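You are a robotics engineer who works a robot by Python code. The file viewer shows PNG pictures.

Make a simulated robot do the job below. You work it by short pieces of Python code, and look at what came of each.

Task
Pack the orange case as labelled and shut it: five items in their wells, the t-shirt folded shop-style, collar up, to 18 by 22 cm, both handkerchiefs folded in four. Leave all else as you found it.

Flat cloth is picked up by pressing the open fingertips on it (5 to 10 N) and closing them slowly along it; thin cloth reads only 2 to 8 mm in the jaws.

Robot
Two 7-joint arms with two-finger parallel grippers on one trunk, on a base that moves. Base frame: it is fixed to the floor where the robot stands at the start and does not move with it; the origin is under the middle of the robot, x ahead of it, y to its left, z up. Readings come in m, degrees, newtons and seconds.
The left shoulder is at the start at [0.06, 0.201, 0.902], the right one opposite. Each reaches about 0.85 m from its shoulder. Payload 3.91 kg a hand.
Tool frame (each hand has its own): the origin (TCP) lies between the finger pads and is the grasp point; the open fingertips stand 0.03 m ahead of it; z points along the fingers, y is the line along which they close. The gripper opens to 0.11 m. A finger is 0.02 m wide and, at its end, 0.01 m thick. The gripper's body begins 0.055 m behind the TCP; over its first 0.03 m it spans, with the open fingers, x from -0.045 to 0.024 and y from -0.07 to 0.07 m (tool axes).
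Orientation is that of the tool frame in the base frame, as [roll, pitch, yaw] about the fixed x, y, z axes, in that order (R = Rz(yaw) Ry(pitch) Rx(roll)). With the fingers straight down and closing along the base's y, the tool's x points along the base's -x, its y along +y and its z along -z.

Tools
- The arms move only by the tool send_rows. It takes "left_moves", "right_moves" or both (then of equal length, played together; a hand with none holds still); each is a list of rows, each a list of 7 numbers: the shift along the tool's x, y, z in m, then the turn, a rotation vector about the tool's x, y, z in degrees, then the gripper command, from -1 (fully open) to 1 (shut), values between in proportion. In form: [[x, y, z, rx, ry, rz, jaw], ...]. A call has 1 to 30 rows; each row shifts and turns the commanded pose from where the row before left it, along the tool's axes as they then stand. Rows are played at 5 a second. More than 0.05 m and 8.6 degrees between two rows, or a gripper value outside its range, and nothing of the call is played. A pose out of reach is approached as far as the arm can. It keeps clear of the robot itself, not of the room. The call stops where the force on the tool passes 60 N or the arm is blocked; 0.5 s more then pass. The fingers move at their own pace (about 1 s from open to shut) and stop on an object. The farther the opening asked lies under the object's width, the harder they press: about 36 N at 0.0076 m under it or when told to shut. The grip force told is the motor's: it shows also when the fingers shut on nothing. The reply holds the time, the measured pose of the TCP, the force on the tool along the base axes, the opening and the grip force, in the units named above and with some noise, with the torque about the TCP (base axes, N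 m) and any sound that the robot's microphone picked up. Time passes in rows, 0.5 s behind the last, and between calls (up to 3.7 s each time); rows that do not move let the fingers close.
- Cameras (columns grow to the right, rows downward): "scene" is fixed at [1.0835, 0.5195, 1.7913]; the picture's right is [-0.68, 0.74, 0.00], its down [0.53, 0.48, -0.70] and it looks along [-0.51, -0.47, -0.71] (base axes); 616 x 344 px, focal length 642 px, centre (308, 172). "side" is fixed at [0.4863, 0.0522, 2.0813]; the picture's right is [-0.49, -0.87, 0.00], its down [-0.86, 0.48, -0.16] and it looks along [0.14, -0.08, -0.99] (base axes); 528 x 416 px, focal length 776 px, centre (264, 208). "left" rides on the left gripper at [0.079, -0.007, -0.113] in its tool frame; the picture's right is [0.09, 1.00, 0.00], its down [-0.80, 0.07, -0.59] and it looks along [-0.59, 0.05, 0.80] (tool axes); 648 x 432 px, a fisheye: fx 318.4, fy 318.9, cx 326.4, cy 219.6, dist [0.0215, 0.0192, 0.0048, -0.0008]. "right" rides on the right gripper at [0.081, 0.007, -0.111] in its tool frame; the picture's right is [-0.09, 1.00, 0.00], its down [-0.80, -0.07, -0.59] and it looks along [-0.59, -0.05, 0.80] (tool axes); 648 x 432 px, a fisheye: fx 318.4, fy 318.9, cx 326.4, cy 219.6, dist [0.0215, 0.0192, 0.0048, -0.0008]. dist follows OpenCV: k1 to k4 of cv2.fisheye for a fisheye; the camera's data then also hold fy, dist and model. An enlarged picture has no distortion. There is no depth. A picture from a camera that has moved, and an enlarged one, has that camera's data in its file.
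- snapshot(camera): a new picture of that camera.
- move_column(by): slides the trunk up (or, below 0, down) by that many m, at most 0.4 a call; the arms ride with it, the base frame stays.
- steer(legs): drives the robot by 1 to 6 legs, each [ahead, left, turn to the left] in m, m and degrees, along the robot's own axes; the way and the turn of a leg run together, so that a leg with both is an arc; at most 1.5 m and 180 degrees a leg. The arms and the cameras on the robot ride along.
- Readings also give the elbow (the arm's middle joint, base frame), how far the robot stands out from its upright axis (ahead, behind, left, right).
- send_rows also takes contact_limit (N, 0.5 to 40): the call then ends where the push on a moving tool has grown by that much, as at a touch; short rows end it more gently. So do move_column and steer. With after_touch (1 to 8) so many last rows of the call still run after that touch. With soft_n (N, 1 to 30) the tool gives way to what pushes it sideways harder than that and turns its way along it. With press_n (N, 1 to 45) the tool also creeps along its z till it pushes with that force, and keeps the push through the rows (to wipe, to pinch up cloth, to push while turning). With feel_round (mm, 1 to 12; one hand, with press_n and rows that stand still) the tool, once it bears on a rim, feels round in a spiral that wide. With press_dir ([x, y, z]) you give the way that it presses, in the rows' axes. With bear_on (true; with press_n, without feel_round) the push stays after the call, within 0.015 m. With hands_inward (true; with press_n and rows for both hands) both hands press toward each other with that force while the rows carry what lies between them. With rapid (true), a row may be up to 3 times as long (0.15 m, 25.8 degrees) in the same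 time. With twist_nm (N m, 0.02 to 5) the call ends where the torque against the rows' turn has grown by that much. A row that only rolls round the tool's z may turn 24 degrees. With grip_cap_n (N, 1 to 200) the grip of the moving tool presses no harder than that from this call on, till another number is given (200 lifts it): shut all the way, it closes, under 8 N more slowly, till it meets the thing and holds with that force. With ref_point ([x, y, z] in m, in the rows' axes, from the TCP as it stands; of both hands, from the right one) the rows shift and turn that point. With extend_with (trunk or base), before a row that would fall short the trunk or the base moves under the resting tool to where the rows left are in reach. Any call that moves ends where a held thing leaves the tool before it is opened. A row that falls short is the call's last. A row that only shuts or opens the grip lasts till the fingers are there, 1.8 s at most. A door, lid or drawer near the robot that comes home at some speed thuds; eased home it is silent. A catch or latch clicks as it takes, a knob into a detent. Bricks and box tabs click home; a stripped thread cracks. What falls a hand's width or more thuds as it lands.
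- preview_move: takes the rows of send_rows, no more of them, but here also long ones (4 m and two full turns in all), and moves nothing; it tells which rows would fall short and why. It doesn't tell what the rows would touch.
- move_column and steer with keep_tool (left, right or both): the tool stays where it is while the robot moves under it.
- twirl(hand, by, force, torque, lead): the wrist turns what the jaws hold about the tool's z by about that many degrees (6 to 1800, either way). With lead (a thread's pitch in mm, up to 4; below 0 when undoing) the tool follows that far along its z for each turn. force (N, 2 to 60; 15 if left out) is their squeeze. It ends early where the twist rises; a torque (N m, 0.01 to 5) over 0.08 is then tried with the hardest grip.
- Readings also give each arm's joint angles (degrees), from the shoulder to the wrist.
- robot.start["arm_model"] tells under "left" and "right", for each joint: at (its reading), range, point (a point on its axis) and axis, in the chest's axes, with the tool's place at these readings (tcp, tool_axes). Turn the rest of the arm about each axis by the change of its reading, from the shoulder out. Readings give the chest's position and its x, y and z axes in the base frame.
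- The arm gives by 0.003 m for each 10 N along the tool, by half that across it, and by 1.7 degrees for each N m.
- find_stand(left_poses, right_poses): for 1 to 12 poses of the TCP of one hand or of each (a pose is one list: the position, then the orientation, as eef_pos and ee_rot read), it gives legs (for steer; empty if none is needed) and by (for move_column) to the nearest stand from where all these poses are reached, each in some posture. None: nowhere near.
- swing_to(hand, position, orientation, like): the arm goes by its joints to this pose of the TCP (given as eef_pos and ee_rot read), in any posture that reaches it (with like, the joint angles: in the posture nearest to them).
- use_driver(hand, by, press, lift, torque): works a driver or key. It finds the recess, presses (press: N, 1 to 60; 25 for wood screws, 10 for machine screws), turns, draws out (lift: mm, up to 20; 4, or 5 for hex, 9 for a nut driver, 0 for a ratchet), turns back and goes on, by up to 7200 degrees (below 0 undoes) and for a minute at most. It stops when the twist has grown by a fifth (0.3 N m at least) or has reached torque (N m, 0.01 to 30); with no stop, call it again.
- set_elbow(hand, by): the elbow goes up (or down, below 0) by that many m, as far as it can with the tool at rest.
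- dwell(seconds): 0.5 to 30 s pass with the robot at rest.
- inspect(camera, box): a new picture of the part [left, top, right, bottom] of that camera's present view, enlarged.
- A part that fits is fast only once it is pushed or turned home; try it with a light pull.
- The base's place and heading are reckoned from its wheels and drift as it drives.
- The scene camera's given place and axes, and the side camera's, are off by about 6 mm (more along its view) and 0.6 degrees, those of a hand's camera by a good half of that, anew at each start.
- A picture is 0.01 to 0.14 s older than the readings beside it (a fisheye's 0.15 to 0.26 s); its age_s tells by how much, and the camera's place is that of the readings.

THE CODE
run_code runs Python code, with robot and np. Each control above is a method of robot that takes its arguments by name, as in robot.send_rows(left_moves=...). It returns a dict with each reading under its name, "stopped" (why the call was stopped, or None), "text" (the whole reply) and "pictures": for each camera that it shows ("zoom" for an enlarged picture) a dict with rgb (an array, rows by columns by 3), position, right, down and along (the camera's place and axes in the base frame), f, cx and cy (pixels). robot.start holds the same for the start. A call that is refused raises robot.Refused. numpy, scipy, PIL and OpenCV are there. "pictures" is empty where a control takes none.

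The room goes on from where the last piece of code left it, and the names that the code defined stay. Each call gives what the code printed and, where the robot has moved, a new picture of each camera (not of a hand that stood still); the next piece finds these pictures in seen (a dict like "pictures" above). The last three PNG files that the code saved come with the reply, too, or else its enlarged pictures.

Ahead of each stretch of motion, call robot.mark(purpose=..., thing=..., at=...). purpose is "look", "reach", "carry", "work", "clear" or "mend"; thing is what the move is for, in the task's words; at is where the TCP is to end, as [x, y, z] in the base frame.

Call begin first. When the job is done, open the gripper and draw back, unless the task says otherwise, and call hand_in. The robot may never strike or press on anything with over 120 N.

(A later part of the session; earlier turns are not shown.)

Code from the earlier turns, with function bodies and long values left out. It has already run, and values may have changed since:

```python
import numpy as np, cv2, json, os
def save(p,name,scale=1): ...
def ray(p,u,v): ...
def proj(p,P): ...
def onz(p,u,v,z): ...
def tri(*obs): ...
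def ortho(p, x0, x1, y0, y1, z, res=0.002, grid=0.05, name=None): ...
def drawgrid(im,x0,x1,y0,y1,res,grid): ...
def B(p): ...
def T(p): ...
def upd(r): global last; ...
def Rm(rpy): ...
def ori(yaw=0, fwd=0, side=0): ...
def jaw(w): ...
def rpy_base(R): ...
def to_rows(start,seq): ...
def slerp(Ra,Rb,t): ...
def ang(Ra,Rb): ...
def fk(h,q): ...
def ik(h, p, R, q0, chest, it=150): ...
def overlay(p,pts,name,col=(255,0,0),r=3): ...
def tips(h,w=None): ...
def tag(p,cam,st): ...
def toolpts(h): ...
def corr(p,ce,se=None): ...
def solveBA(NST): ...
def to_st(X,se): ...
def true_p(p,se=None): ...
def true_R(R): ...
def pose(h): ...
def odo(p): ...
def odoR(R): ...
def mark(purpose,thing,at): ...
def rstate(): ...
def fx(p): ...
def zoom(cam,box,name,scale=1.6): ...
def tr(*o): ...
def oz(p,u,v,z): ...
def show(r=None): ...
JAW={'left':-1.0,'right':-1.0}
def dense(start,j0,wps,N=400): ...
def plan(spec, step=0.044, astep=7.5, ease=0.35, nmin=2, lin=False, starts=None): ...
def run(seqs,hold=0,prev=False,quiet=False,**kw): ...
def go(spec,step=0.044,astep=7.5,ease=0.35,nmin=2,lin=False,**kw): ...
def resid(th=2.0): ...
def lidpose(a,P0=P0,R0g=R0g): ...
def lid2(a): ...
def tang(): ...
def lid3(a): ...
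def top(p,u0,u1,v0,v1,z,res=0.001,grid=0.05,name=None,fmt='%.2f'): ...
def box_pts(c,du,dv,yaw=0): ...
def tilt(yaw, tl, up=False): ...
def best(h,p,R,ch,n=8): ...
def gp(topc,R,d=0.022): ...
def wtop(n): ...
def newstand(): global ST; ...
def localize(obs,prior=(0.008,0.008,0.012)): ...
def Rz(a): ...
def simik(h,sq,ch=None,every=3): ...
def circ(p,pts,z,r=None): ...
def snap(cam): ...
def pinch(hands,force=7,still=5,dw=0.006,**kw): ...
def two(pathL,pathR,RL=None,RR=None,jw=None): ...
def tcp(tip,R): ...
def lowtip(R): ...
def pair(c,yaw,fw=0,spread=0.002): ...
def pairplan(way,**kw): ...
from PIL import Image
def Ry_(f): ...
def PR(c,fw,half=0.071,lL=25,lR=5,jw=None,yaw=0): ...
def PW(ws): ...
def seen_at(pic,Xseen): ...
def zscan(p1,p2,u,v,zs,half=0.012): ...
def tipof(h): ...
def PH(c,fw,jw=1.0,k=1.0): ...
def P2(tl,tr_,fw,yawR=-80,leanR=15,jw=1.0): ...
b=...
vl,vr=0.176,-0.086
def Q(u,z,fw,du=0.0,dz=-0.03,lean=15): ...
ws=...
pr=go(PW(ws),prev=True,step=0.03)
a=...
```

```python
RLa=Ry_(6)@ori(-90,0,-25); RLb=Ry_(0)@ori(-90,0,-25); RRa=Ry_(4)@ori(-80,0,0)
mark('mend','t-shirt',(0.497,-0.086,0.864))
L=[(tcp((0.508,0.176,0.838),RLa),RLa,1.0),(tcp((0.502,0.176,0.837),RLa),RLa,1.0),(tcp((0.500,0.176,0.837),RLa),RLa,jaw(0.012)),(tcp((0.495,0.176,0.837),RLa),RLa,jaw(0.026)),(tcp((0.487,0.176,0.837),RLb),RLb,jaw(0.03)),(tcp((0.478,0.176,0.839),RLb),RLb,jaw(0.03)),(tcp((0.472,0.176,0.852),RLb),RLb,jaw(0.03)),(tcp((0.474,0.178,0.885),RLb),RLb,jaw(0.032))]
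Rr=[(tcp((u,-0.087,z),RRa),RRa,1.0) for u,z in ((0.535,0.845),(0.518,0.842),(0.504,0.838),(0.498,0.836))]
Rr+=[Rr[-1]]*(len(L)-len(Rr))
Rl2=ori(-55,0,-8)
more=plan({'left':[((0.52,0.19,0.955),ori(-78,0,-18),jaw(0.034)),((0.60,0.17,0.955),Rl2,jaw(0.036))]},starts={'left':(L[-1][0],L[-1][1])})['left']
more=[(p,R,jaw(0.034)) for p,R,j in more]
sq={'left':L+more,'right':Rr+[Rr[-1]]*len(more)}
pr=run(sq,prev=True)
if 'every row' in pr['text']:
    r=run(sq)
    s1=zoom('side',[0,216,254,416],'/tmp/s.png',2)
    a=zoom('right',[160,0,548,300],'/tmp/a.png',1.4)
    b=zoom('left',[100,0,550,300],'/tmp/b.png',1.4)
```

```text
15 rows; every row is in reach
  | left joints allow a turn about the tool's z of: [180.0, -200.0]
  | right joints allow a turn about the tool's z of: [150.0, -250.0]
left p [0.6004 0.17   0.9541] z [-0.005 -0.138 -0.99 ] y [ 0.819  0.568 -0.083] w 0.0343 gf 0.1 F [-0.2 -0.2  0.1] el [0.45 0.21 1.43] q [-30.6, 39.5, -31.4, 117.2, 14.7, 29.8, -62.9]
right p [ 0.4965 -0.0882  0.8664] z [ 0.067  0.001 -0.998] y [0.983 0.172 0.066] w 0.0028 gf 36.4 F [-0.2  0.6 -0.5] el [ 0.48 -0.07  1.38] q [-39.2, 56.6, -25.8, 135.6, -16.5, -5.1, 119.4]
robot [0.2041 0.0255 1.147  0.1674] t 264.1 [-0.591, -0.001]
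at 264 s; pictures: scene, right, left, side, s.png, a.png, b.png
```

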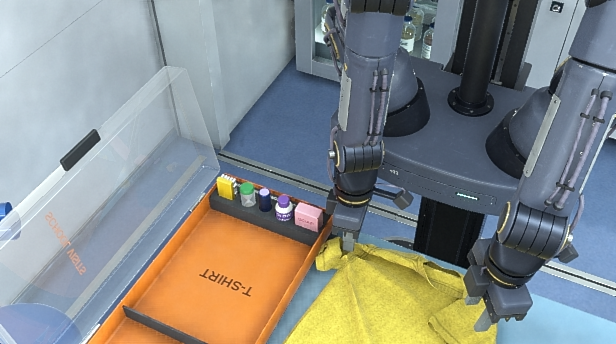

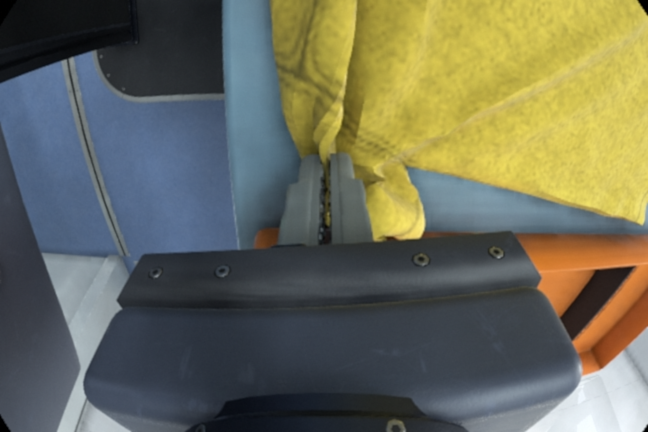

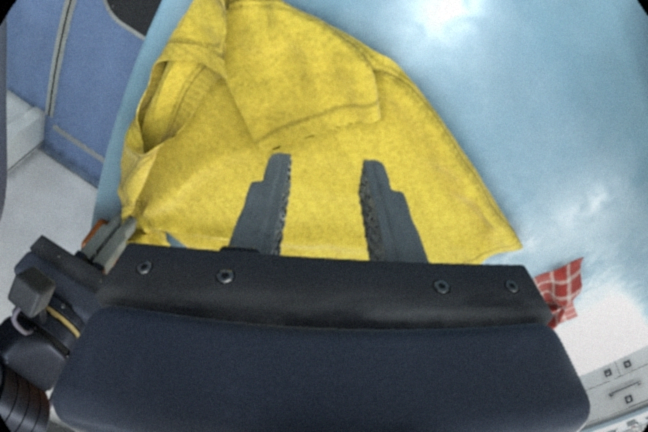

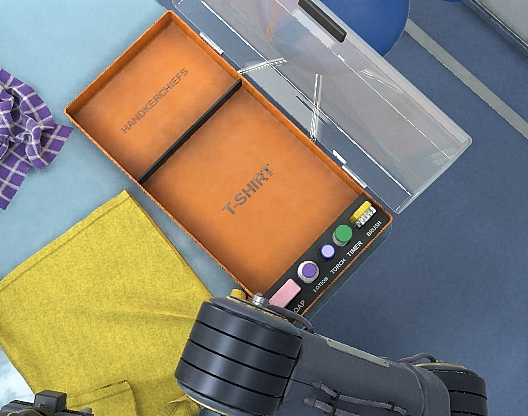

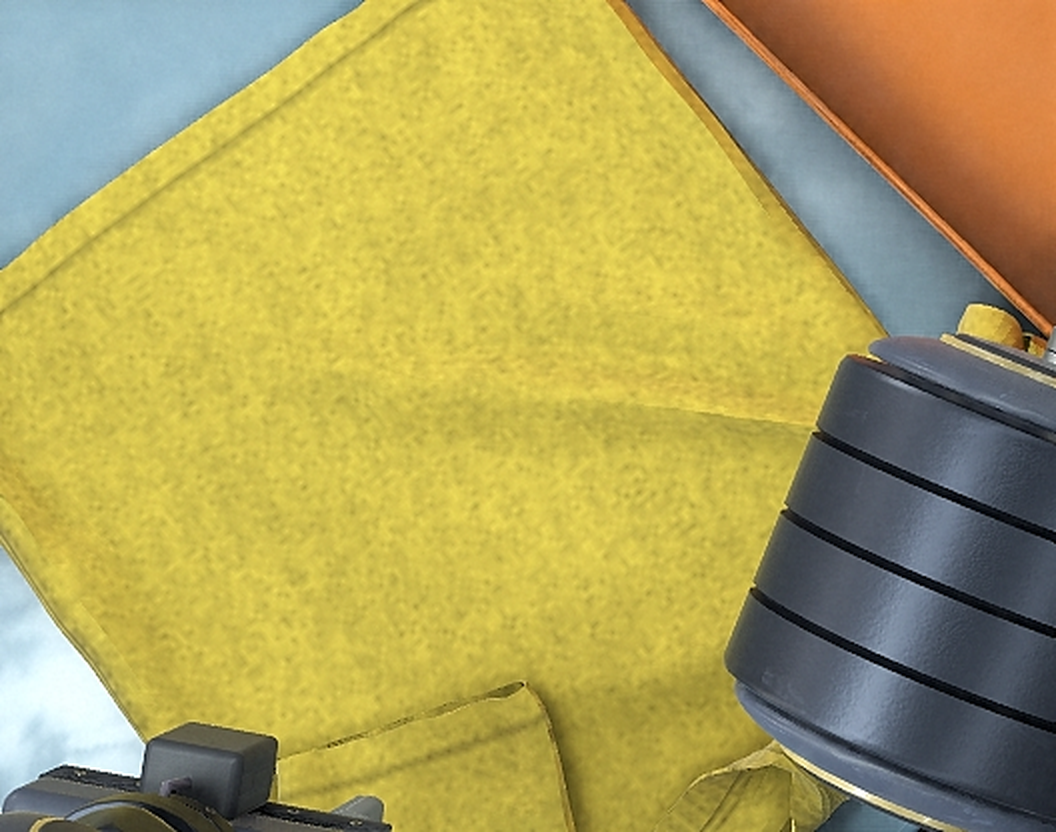

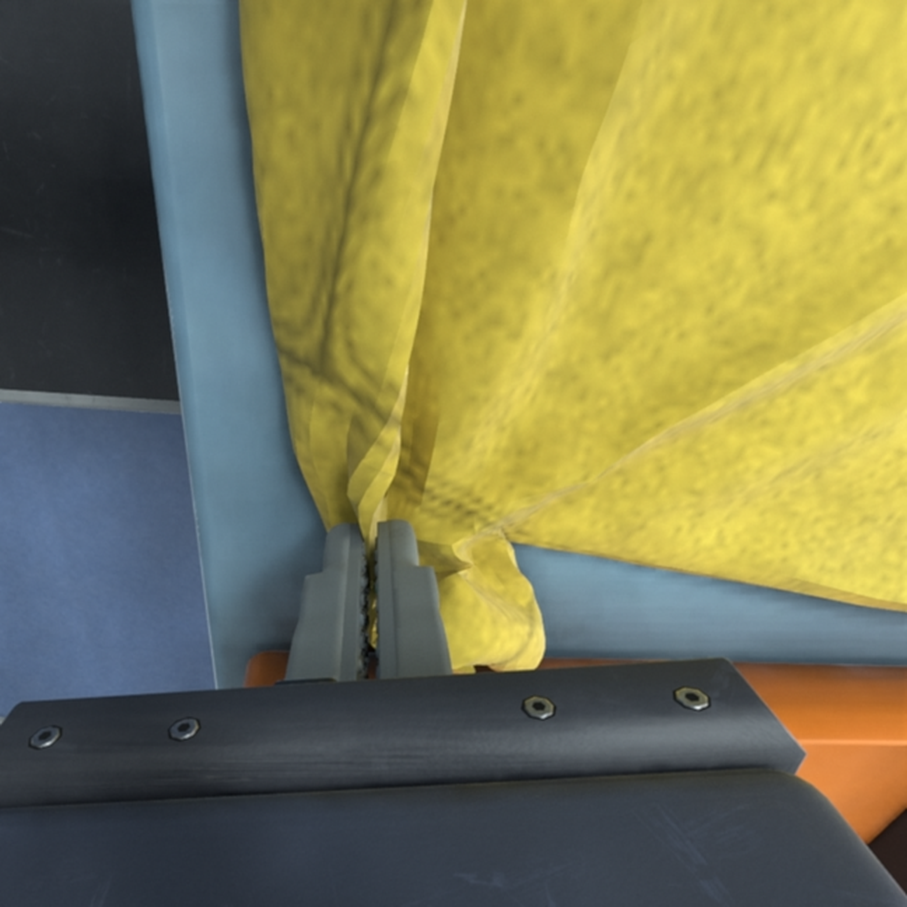

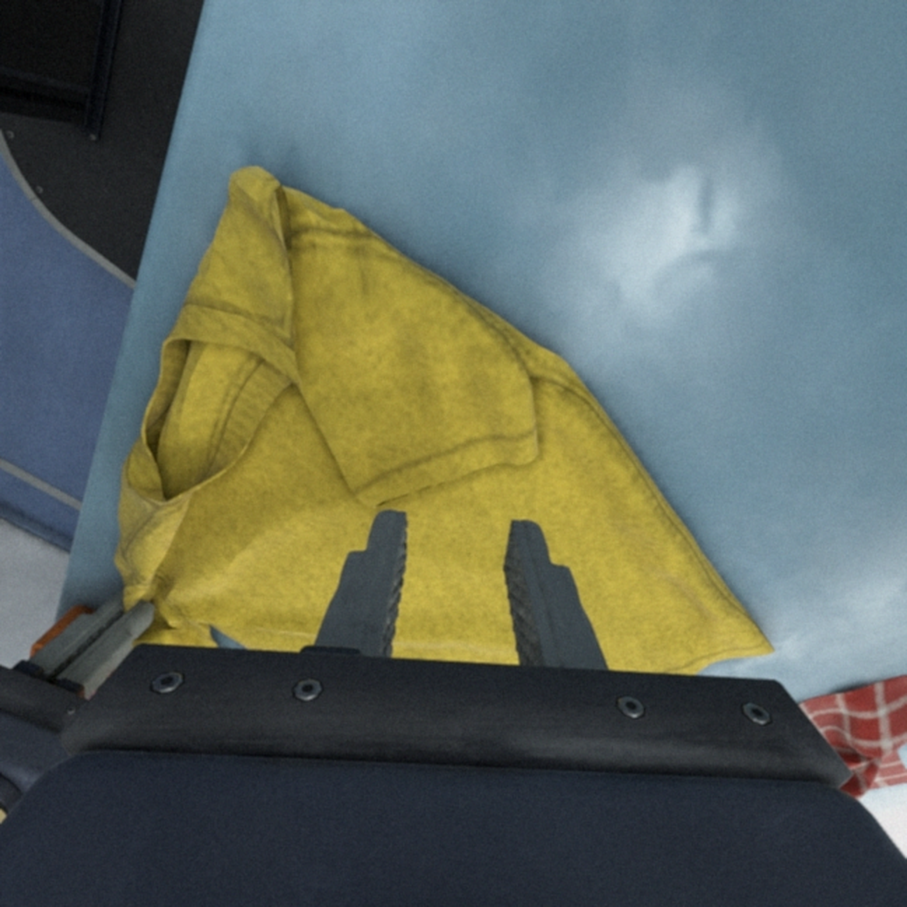

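```python
s1=zoom('side',[0,166,304,416],'/tmp/s.png',2)
t1=top(s1,0.42,0.96,-0.16,0.28,0.828,res=0.0006,grid=0.05)
t2=top(b,0.42,0.96,-0.16,0.28,0.828,res=0.0006,grid=0.05)
Image.fromarray(np.hstack([t1,t2])).save('/tmp/t.png')
c=zoom('scene',[300,220,500,344],'/tmp/c.png',2)
```

```text
at 264 s; pictures: s.png, t.png, c.png
```

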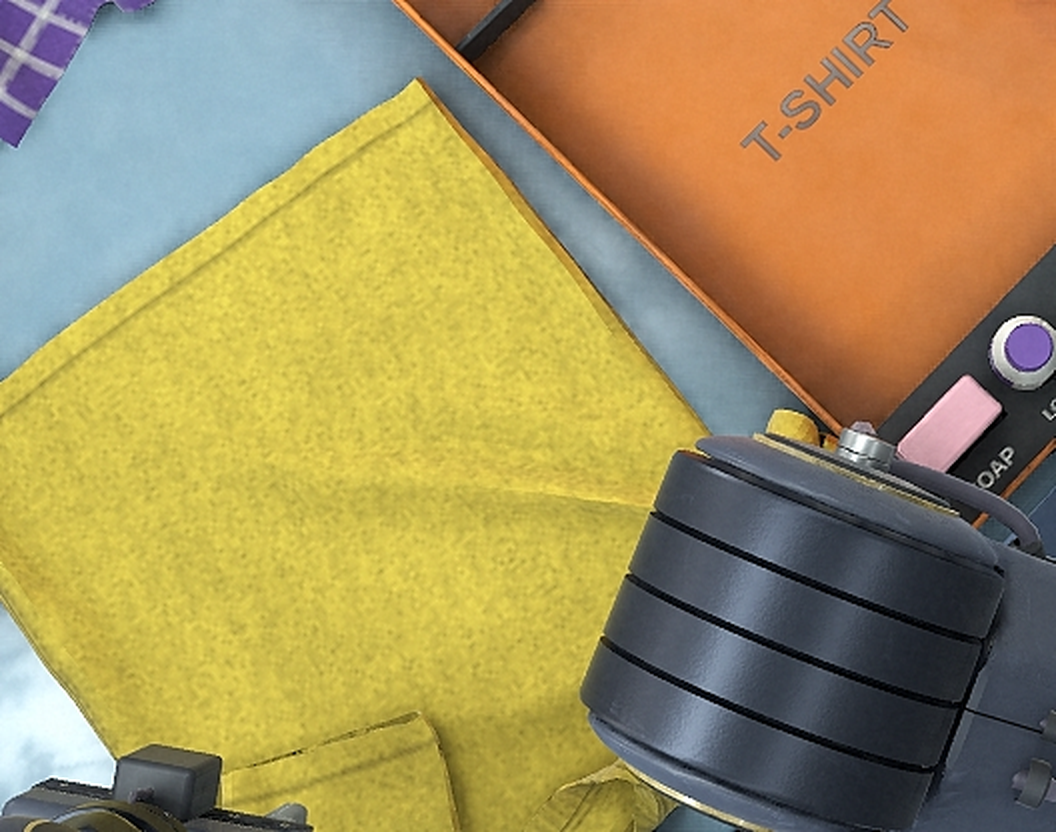

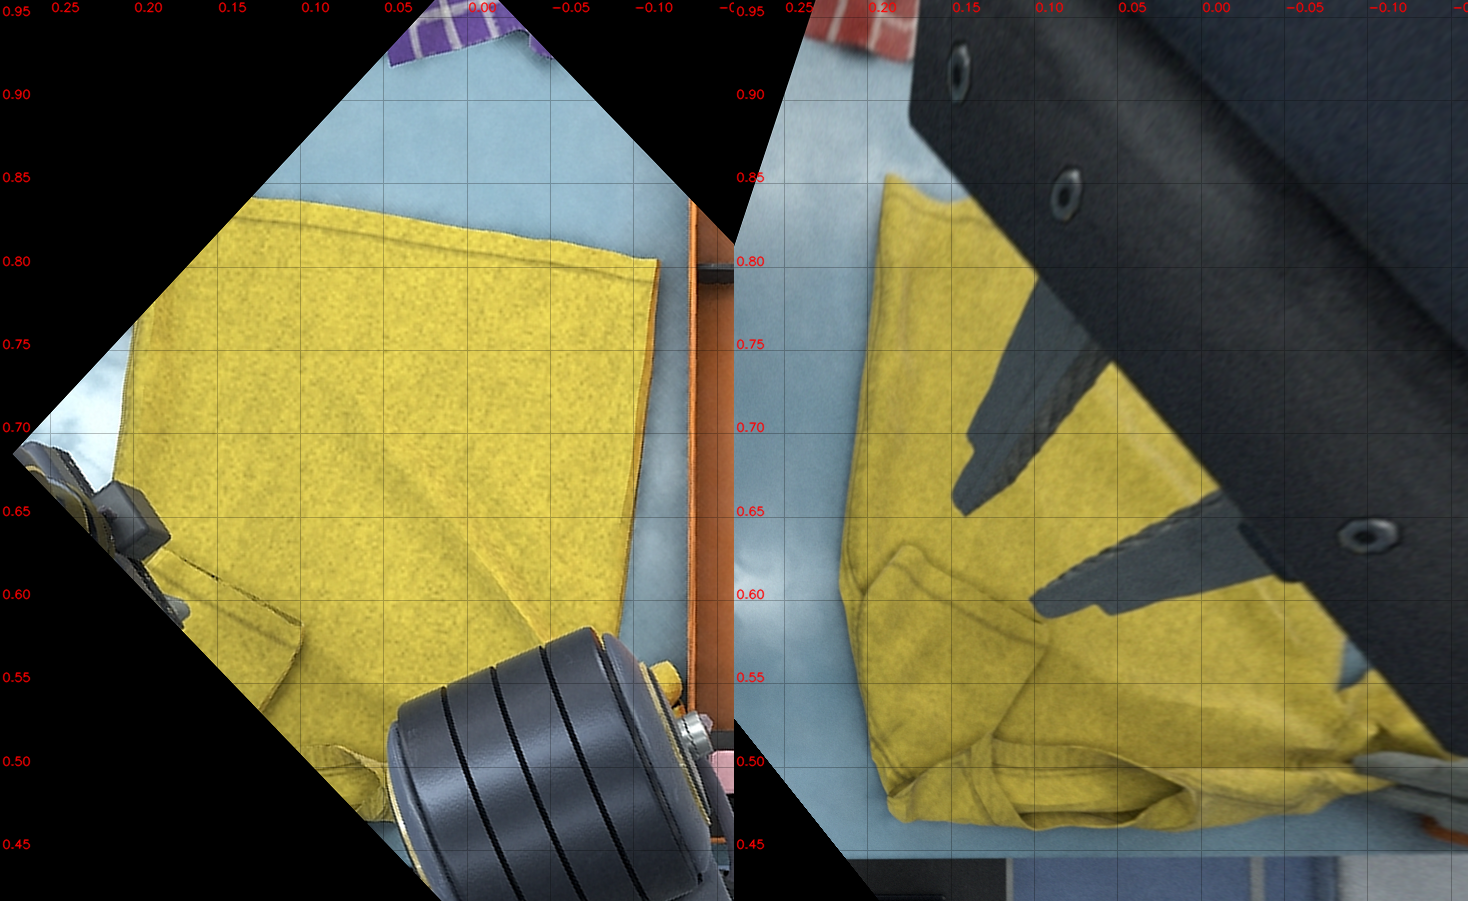

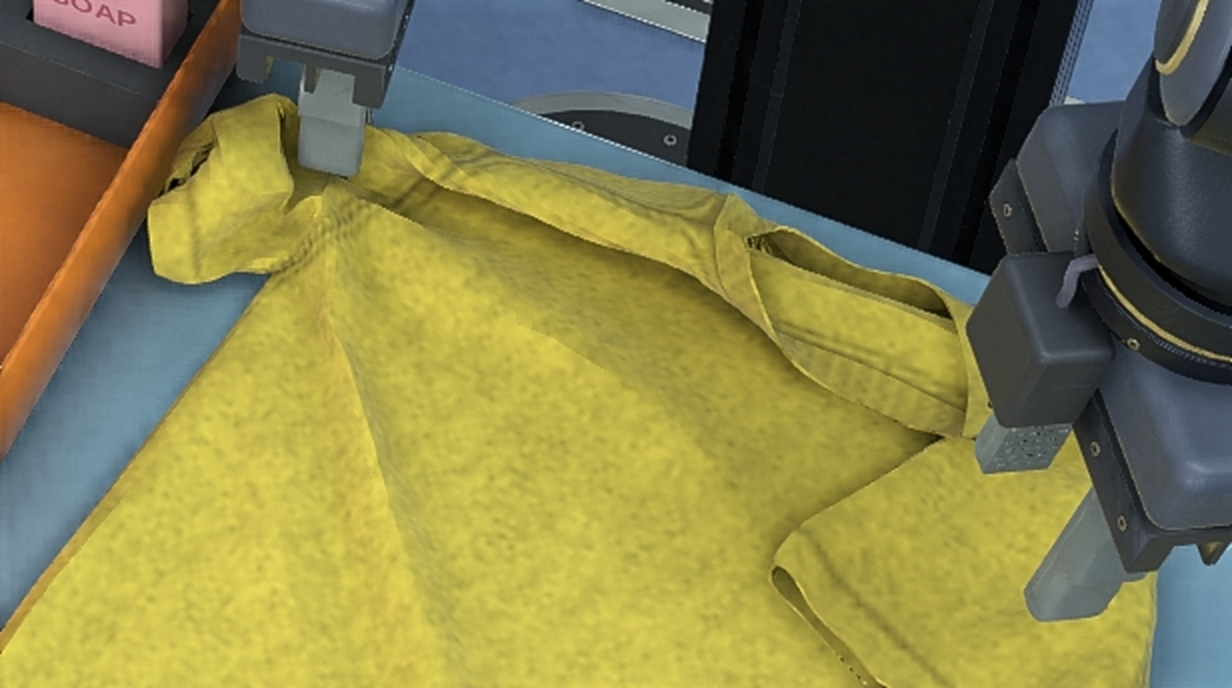

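```python
p0,R0_=pose('right'); pl0,Rl0=pose('left')
RRh=ori(-8,18,0); RLh=ori(-8,18,0)
tR=np.array([0.787,-0.098,0.90]); tL=np.array([0.83,0.18,0.90])
mark('mend','t-shirt',tcp(tR,RRh))
pre={'right':[(p0,R0_,jaw(0.018)),(p0+[-0.002,0,0.001],R0_,jaw(0.03)),(p0+[-0.006,0.002,0.015],R0_,jaw(0.03))],'left':[(pl0,Rl0,jaw(0.034))]*3}
JAW['right']=jaw(0.03)
sq=plan({'right':[(p0+[-0.004,0.004,0.06],R0_,jaw(0.032)),((0.63,-0.085,0.965),ori(-45,10,0),jaw(0.036)),(tcp(tR,RRh),RRh,jaw(0.04))],
         'left':[(pl0+[0.02,0.005,0.005],slerp(Rl0,RLh,0.1),jaw(0.034)),((0.72,0.19,0.96),slerp(Rl0,RLh,0.6),jaw(0.036)),(tcp(tL,RLh),RLh,jaw(0.04))]},starts={'right':(pre['right'][-1][0],R0_),'left':(pl0,Rl0)})
sq={h:pre[h]+sq[h] for h in sq}
pr=run(sq,prev=True)
if 'every row' in pr['text']:
    r=run(sq)
    s1=zoom('side',[0,166,304,416],'/tmp/s.png',2)
    a=zoom('right',[160,0,548,300],'/tmp/a.png',1.4)
    b=zoom('left',[100,0,500,300],'/tmp/b.png',1.4)
    ts=[top(x,0.42,0.96,-0.16,0.28,0.828,res=0.0008,grid=0.05) for x in (b,s1,a)]
    Image.fromarray(np.hstack(ts)).save('/tmp/t.png')
```

```text
16 rows; every row is in reach
  | left joints allow a turn about the tool's z of: [210.0, -220.0]
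  | right joints allow a turn about the tool's z of: [200.0, -240.0]
left p [0.82   0.1807 0.9286] z [ 0.312  0.003 -0.95 ] y [0.133 0.99  0.046] w 0.0403 gf 0.1 F [-0.6  0.2 -0.1] el [0.53 0.13 1.33] q [-29.9, 64.8, -43.6, 81.1, 32.7, 29.9, -25.3]
right p [ 0.7769 -0.0986  0.9289] z [ 0.308 -0.003 -0.951] y [0.134 0.99  0.04 ] w 0.0388 gf 0.1 F [-0.6  0.3 -0.6] el [ 0.53 -0.19  1.36] q [-12.6, 52.8, -6.4, 91.2, -41.0, 26.5, 49.9]
robot [0.2051 0.025  1.1469 0.1674] t 268.2 [-0.591, -0.001]
at 268 s; pictures: scene, right, left, side, a.png, b.png, t.png
```

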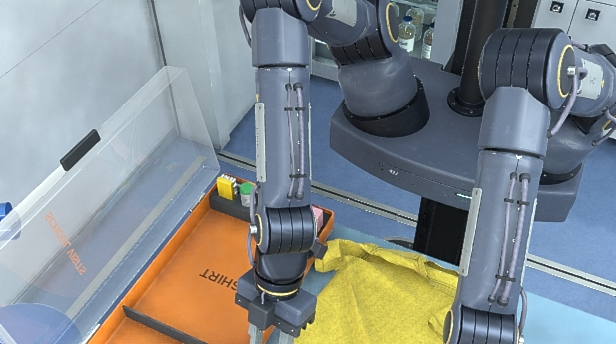

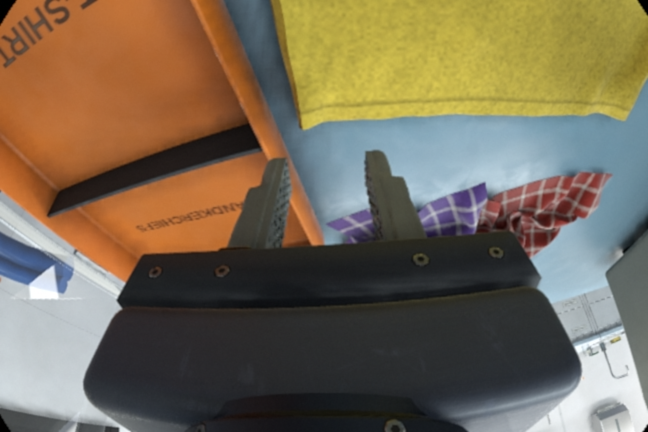

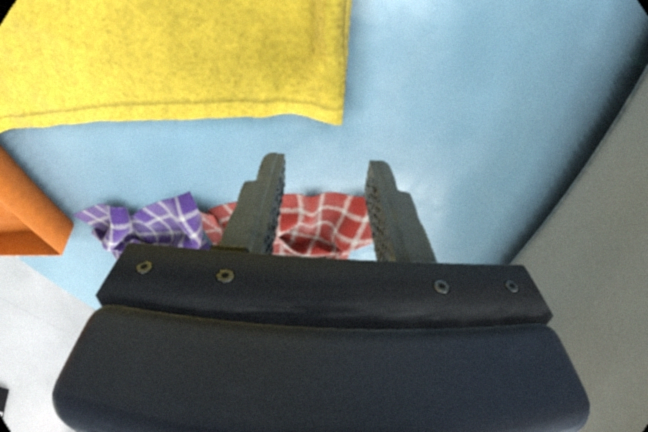

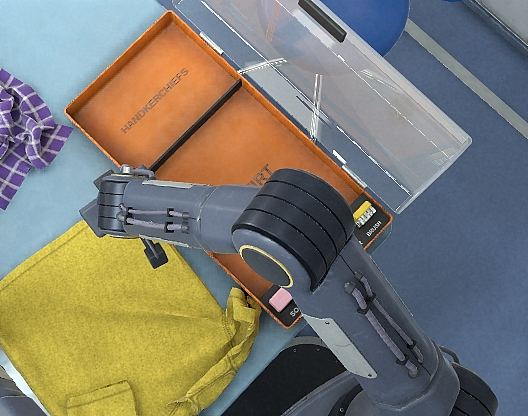

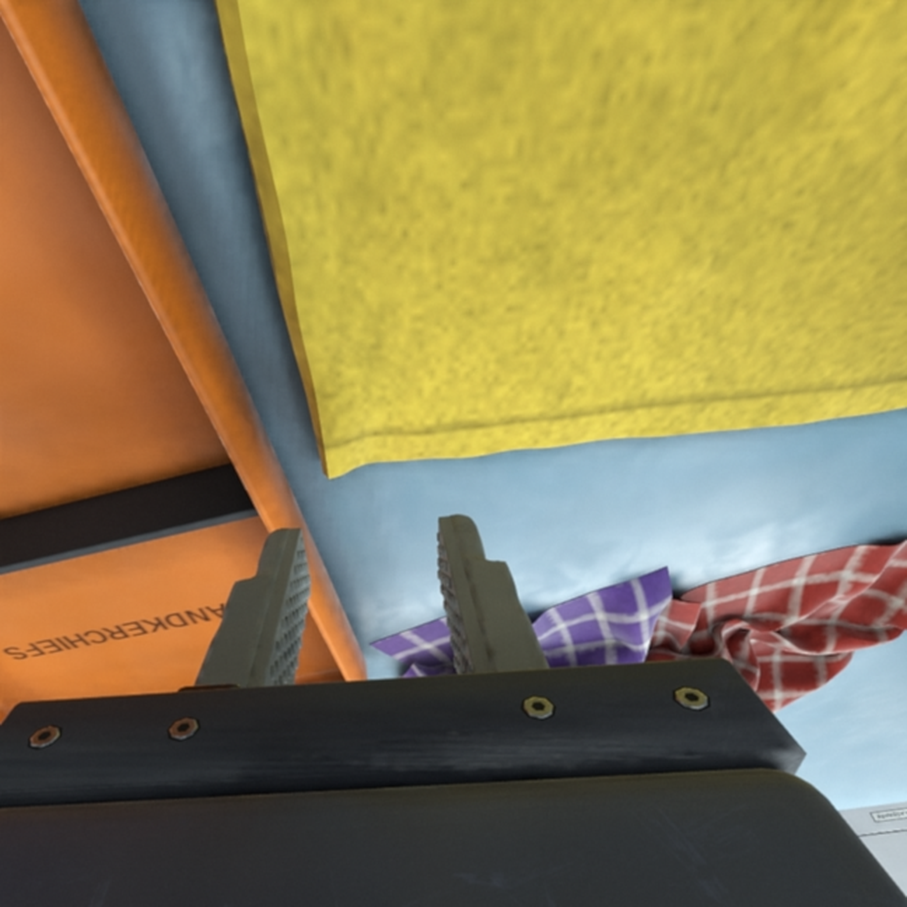

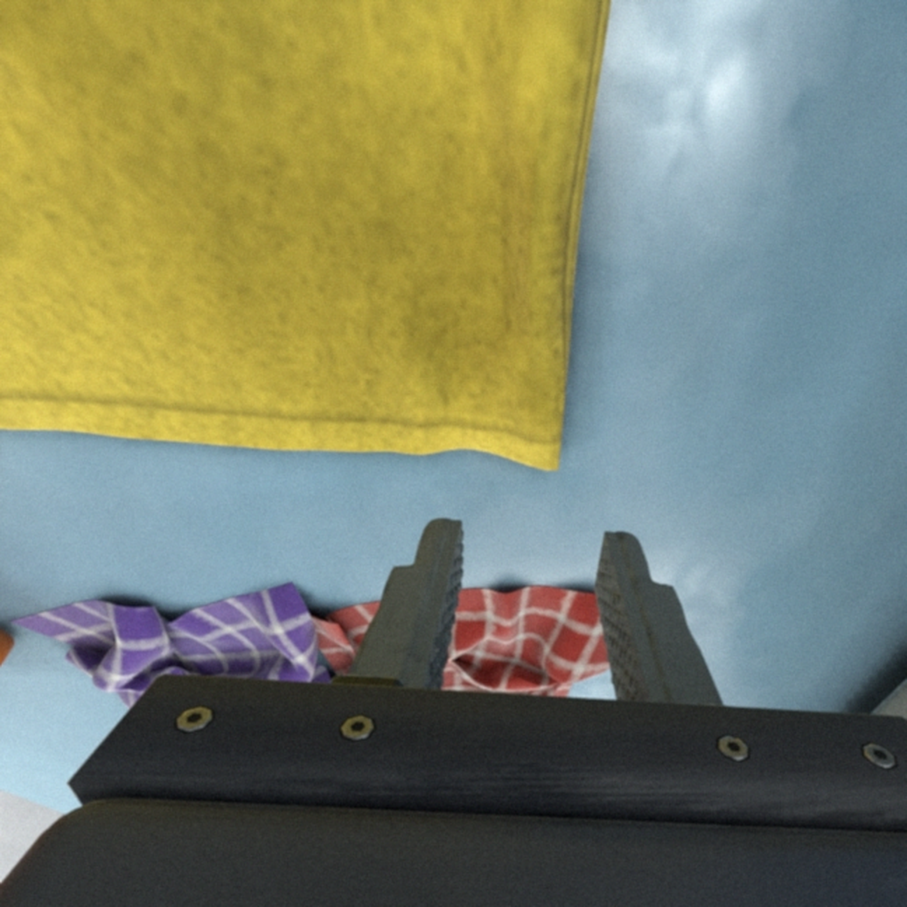

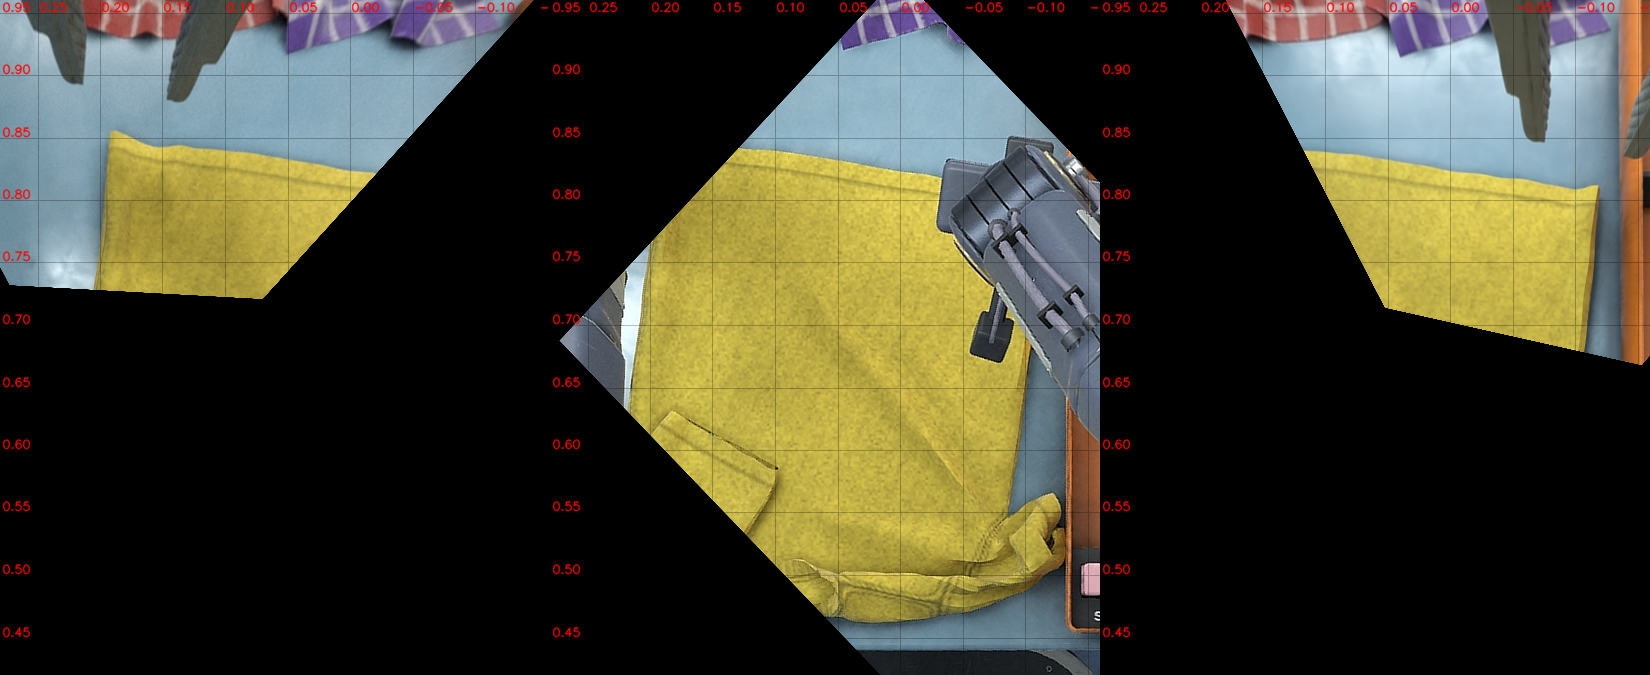

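```python
RLh=ori(-7,18,0)
tL=np.array([0.828,0.184,0.8265])
mark('mend','t-shirt',tcp(tL,RLh))
r=go({'left':[(tcp(tL+[-0.003,0,0.02],RLh),RLh,jaw(0.033)),(tcp(tL+[0,0,0.001],RLh),RLh,jaw(0.033))]},quiet=True)
r=pinch(['left'],6,still=2)
p1,R1=pose('left')
RL2=ori(-3,20,0)
sq=plan({'left':[(p1+[0.002,0.004,0.008],R1,1.0),(p1+[0.018,0.036,0.012],RL2,1.0)]},step=0.02)
sq['left']=[(p1,R1,1.0)]+sq['left']
r=run(sq)
a=zoom('right',[160,0,548,300],'/tmp/a.png',1.4)
b=zoom('left',[200,30,450,250],'/tmp/b.png',1.2)
top(a,0.72,0.90,-0.16,0.05,0.828,res=0.0003,grid=0.02,name='/tmp/t.png');
```

```text
| left joints allow a turn about the tool's z of: [210.0, -220.0]
left p [0.8208 0.1839 0.8535] z [ 0.311 -0.003 -0.95 ] y [0.112 0.993 0.033] w 0.0021 gf 35.9 F [-0.8 -0.8  5.6] el [0.56 0.15 1.29] q [-23.0, 72.0, -37.5, 78.2, 34.4, 22.6, -26.4]
right p [ 0.7774 -0.0981  0.929 ] z [ 0.308 -0.002 -0.951] y [0.135 0.99  0.042] w 0.0388 gf 0.1 F [ 0.1  0.2 -0.5] el [ 0.53 -0.19  1.36] q [-12.7, 53.0, -6.4, 90.9, -40.9, 26.5, 50.0]
robot [0.2047 0.0247 1.1469 0.1674] t 277.5 [-0.591, -0.001]
  | left joints allow a turn about the tool's z of: [210.0, -220.0]
left p [0.8386 0.2199 0.8627] z [ 0.338  0.005 -0.941] y [0.048 0.999 0.023] w 0.0021 gf 35.9 F [-0.5 -0.   0. ] el [0.56 0.17 1.29] q [-19.1, 70.6, -37.8, 75.9, 34.4, 23.1, -26.5]
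right p [ 0.7775 -0.098   0.929 ] z [ 0.308 -0.002 -0.951] y [0.135 0.99  0.042] w 0.0388 gf 0.1 F [-0.2  0.2 -0.3] el [ 0.53 -0.19  1.36] q [-12.7, 52.9, -6.4, 91.0, -40.9, 26.5, 50.1]
robot [0.2052 0.0249 1.1468 0.1674] t 278.9 [-0.591, -0.001]
at 279 s; pictures: scene, left, side, a.png, b.png, t.png
```

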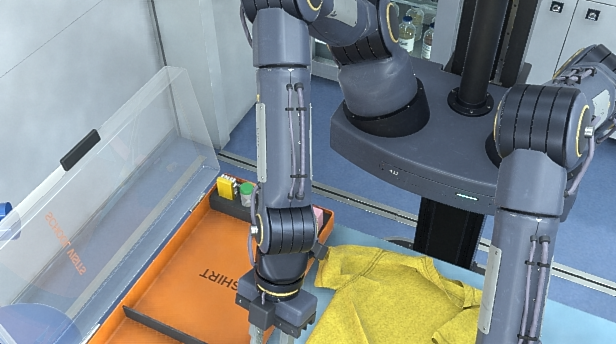

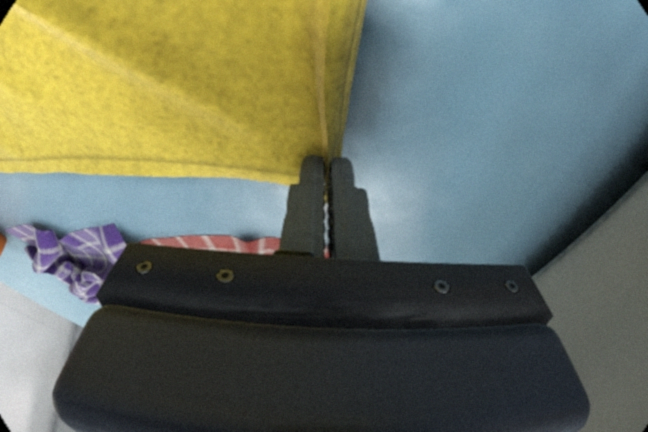

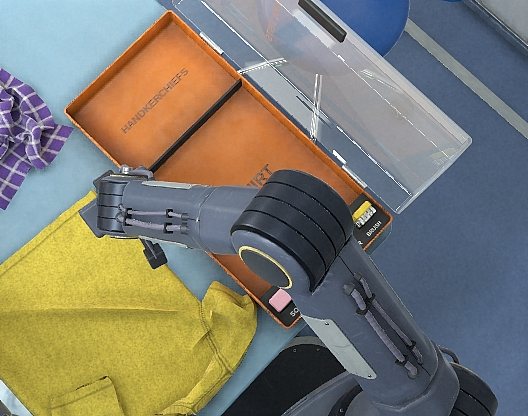

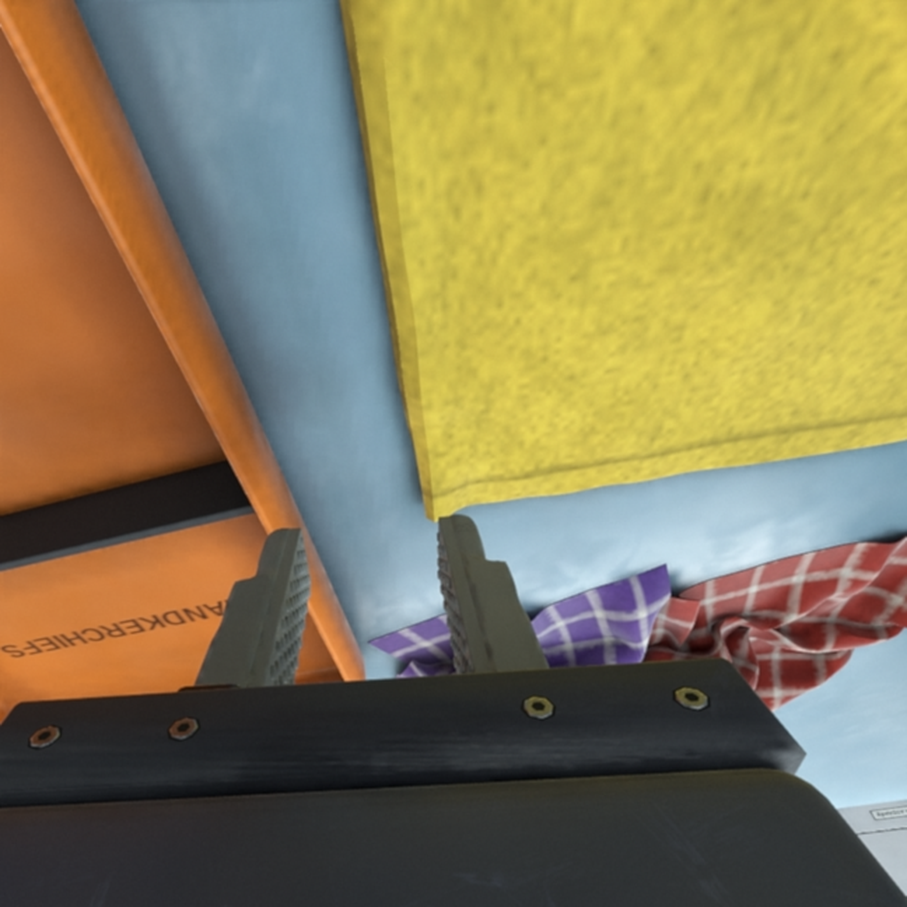

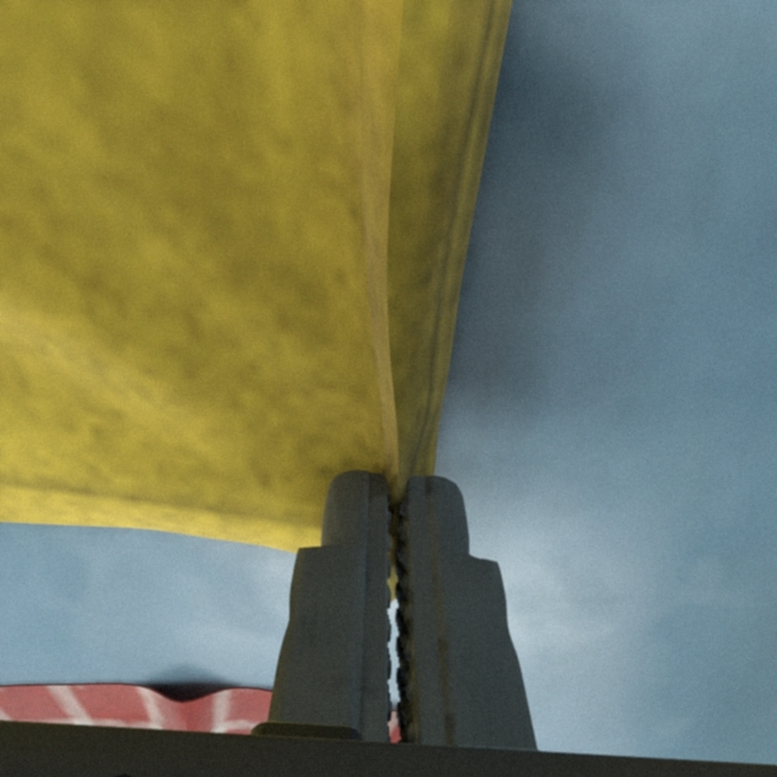

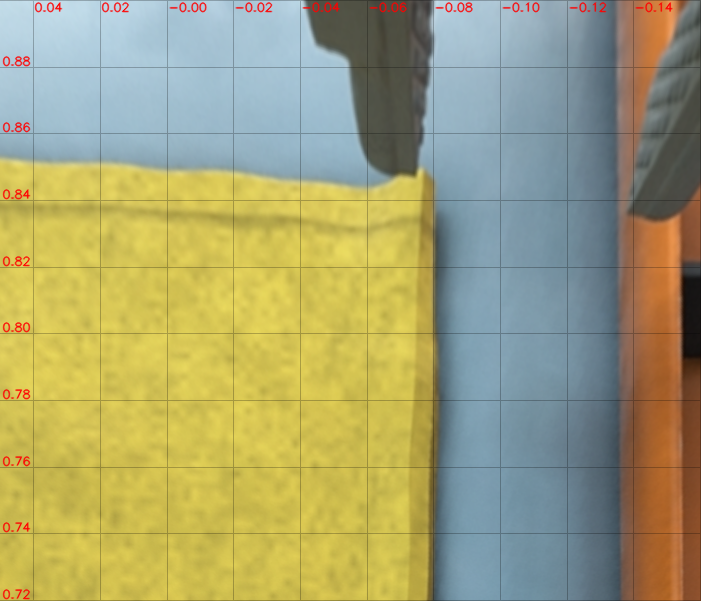

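```python
RRh=ori(-1,20,0)
tR=np.array([0.825,-0.0715,0.8275])
mark('mend','t-shirt',tcp(tR,RRh))
p1,R1=pose('left')
r=go({'right':[(tcp(tR+[-0.006,-0.002,0.025],RRh),RRh,jaw(0.034)),(tcp(tR,RRh),RRh,jaw(0.034))],'left':[(p1+[0,-0.006,0],R1,1.0),(p1+[0,-0.012,0],R1,1.0)]},quiet=True)
r=pinch(['right'],6,still=2)
s1=zoom('side',[0,166,304,416],'/tmp/s.png',2)
c=zoom('scene',[300,220,520,344],'/tmp/c.png',2)
top(s1,0.40,0.96,-0.16,0.28,0.828,res=0.0007,grid=0.05,name='/tmp/t.png');
```

```text
| right joints allow a turn about the tool's z of: [200.0, -230.0]
left p [0.8385 0.2085 0.8626] z [ 0.338  0.007 -0.941] y [0.048 0.999 0.025] w 0.0021 gf 36.0 F [-0.6  0.2  0.1] el [0.56 0.16 1.29] q [-20.5, 71.3, -38.3, 75.7, 34.5, 23.2, -25.0]
right p [ 0.8168 -0.0706  0.8532] z [ 0.347  0.005 -0.938] y [0.013 1.    0.01 ] w 0.0024 gf 36.0 F [0.5 0.8 7. ] el [ 0.57 -0.16  1.29] q [-11.6, 67.6, -6.7, 78.9, -46.2, 22.2, 48.9]
robot [0.2047 0.0252 1.1473 0.1674] t 283.1 [-0.591, -0.001]
at 283 s; pictures: scene, right, left, side, s.png, c.png, t.png
```

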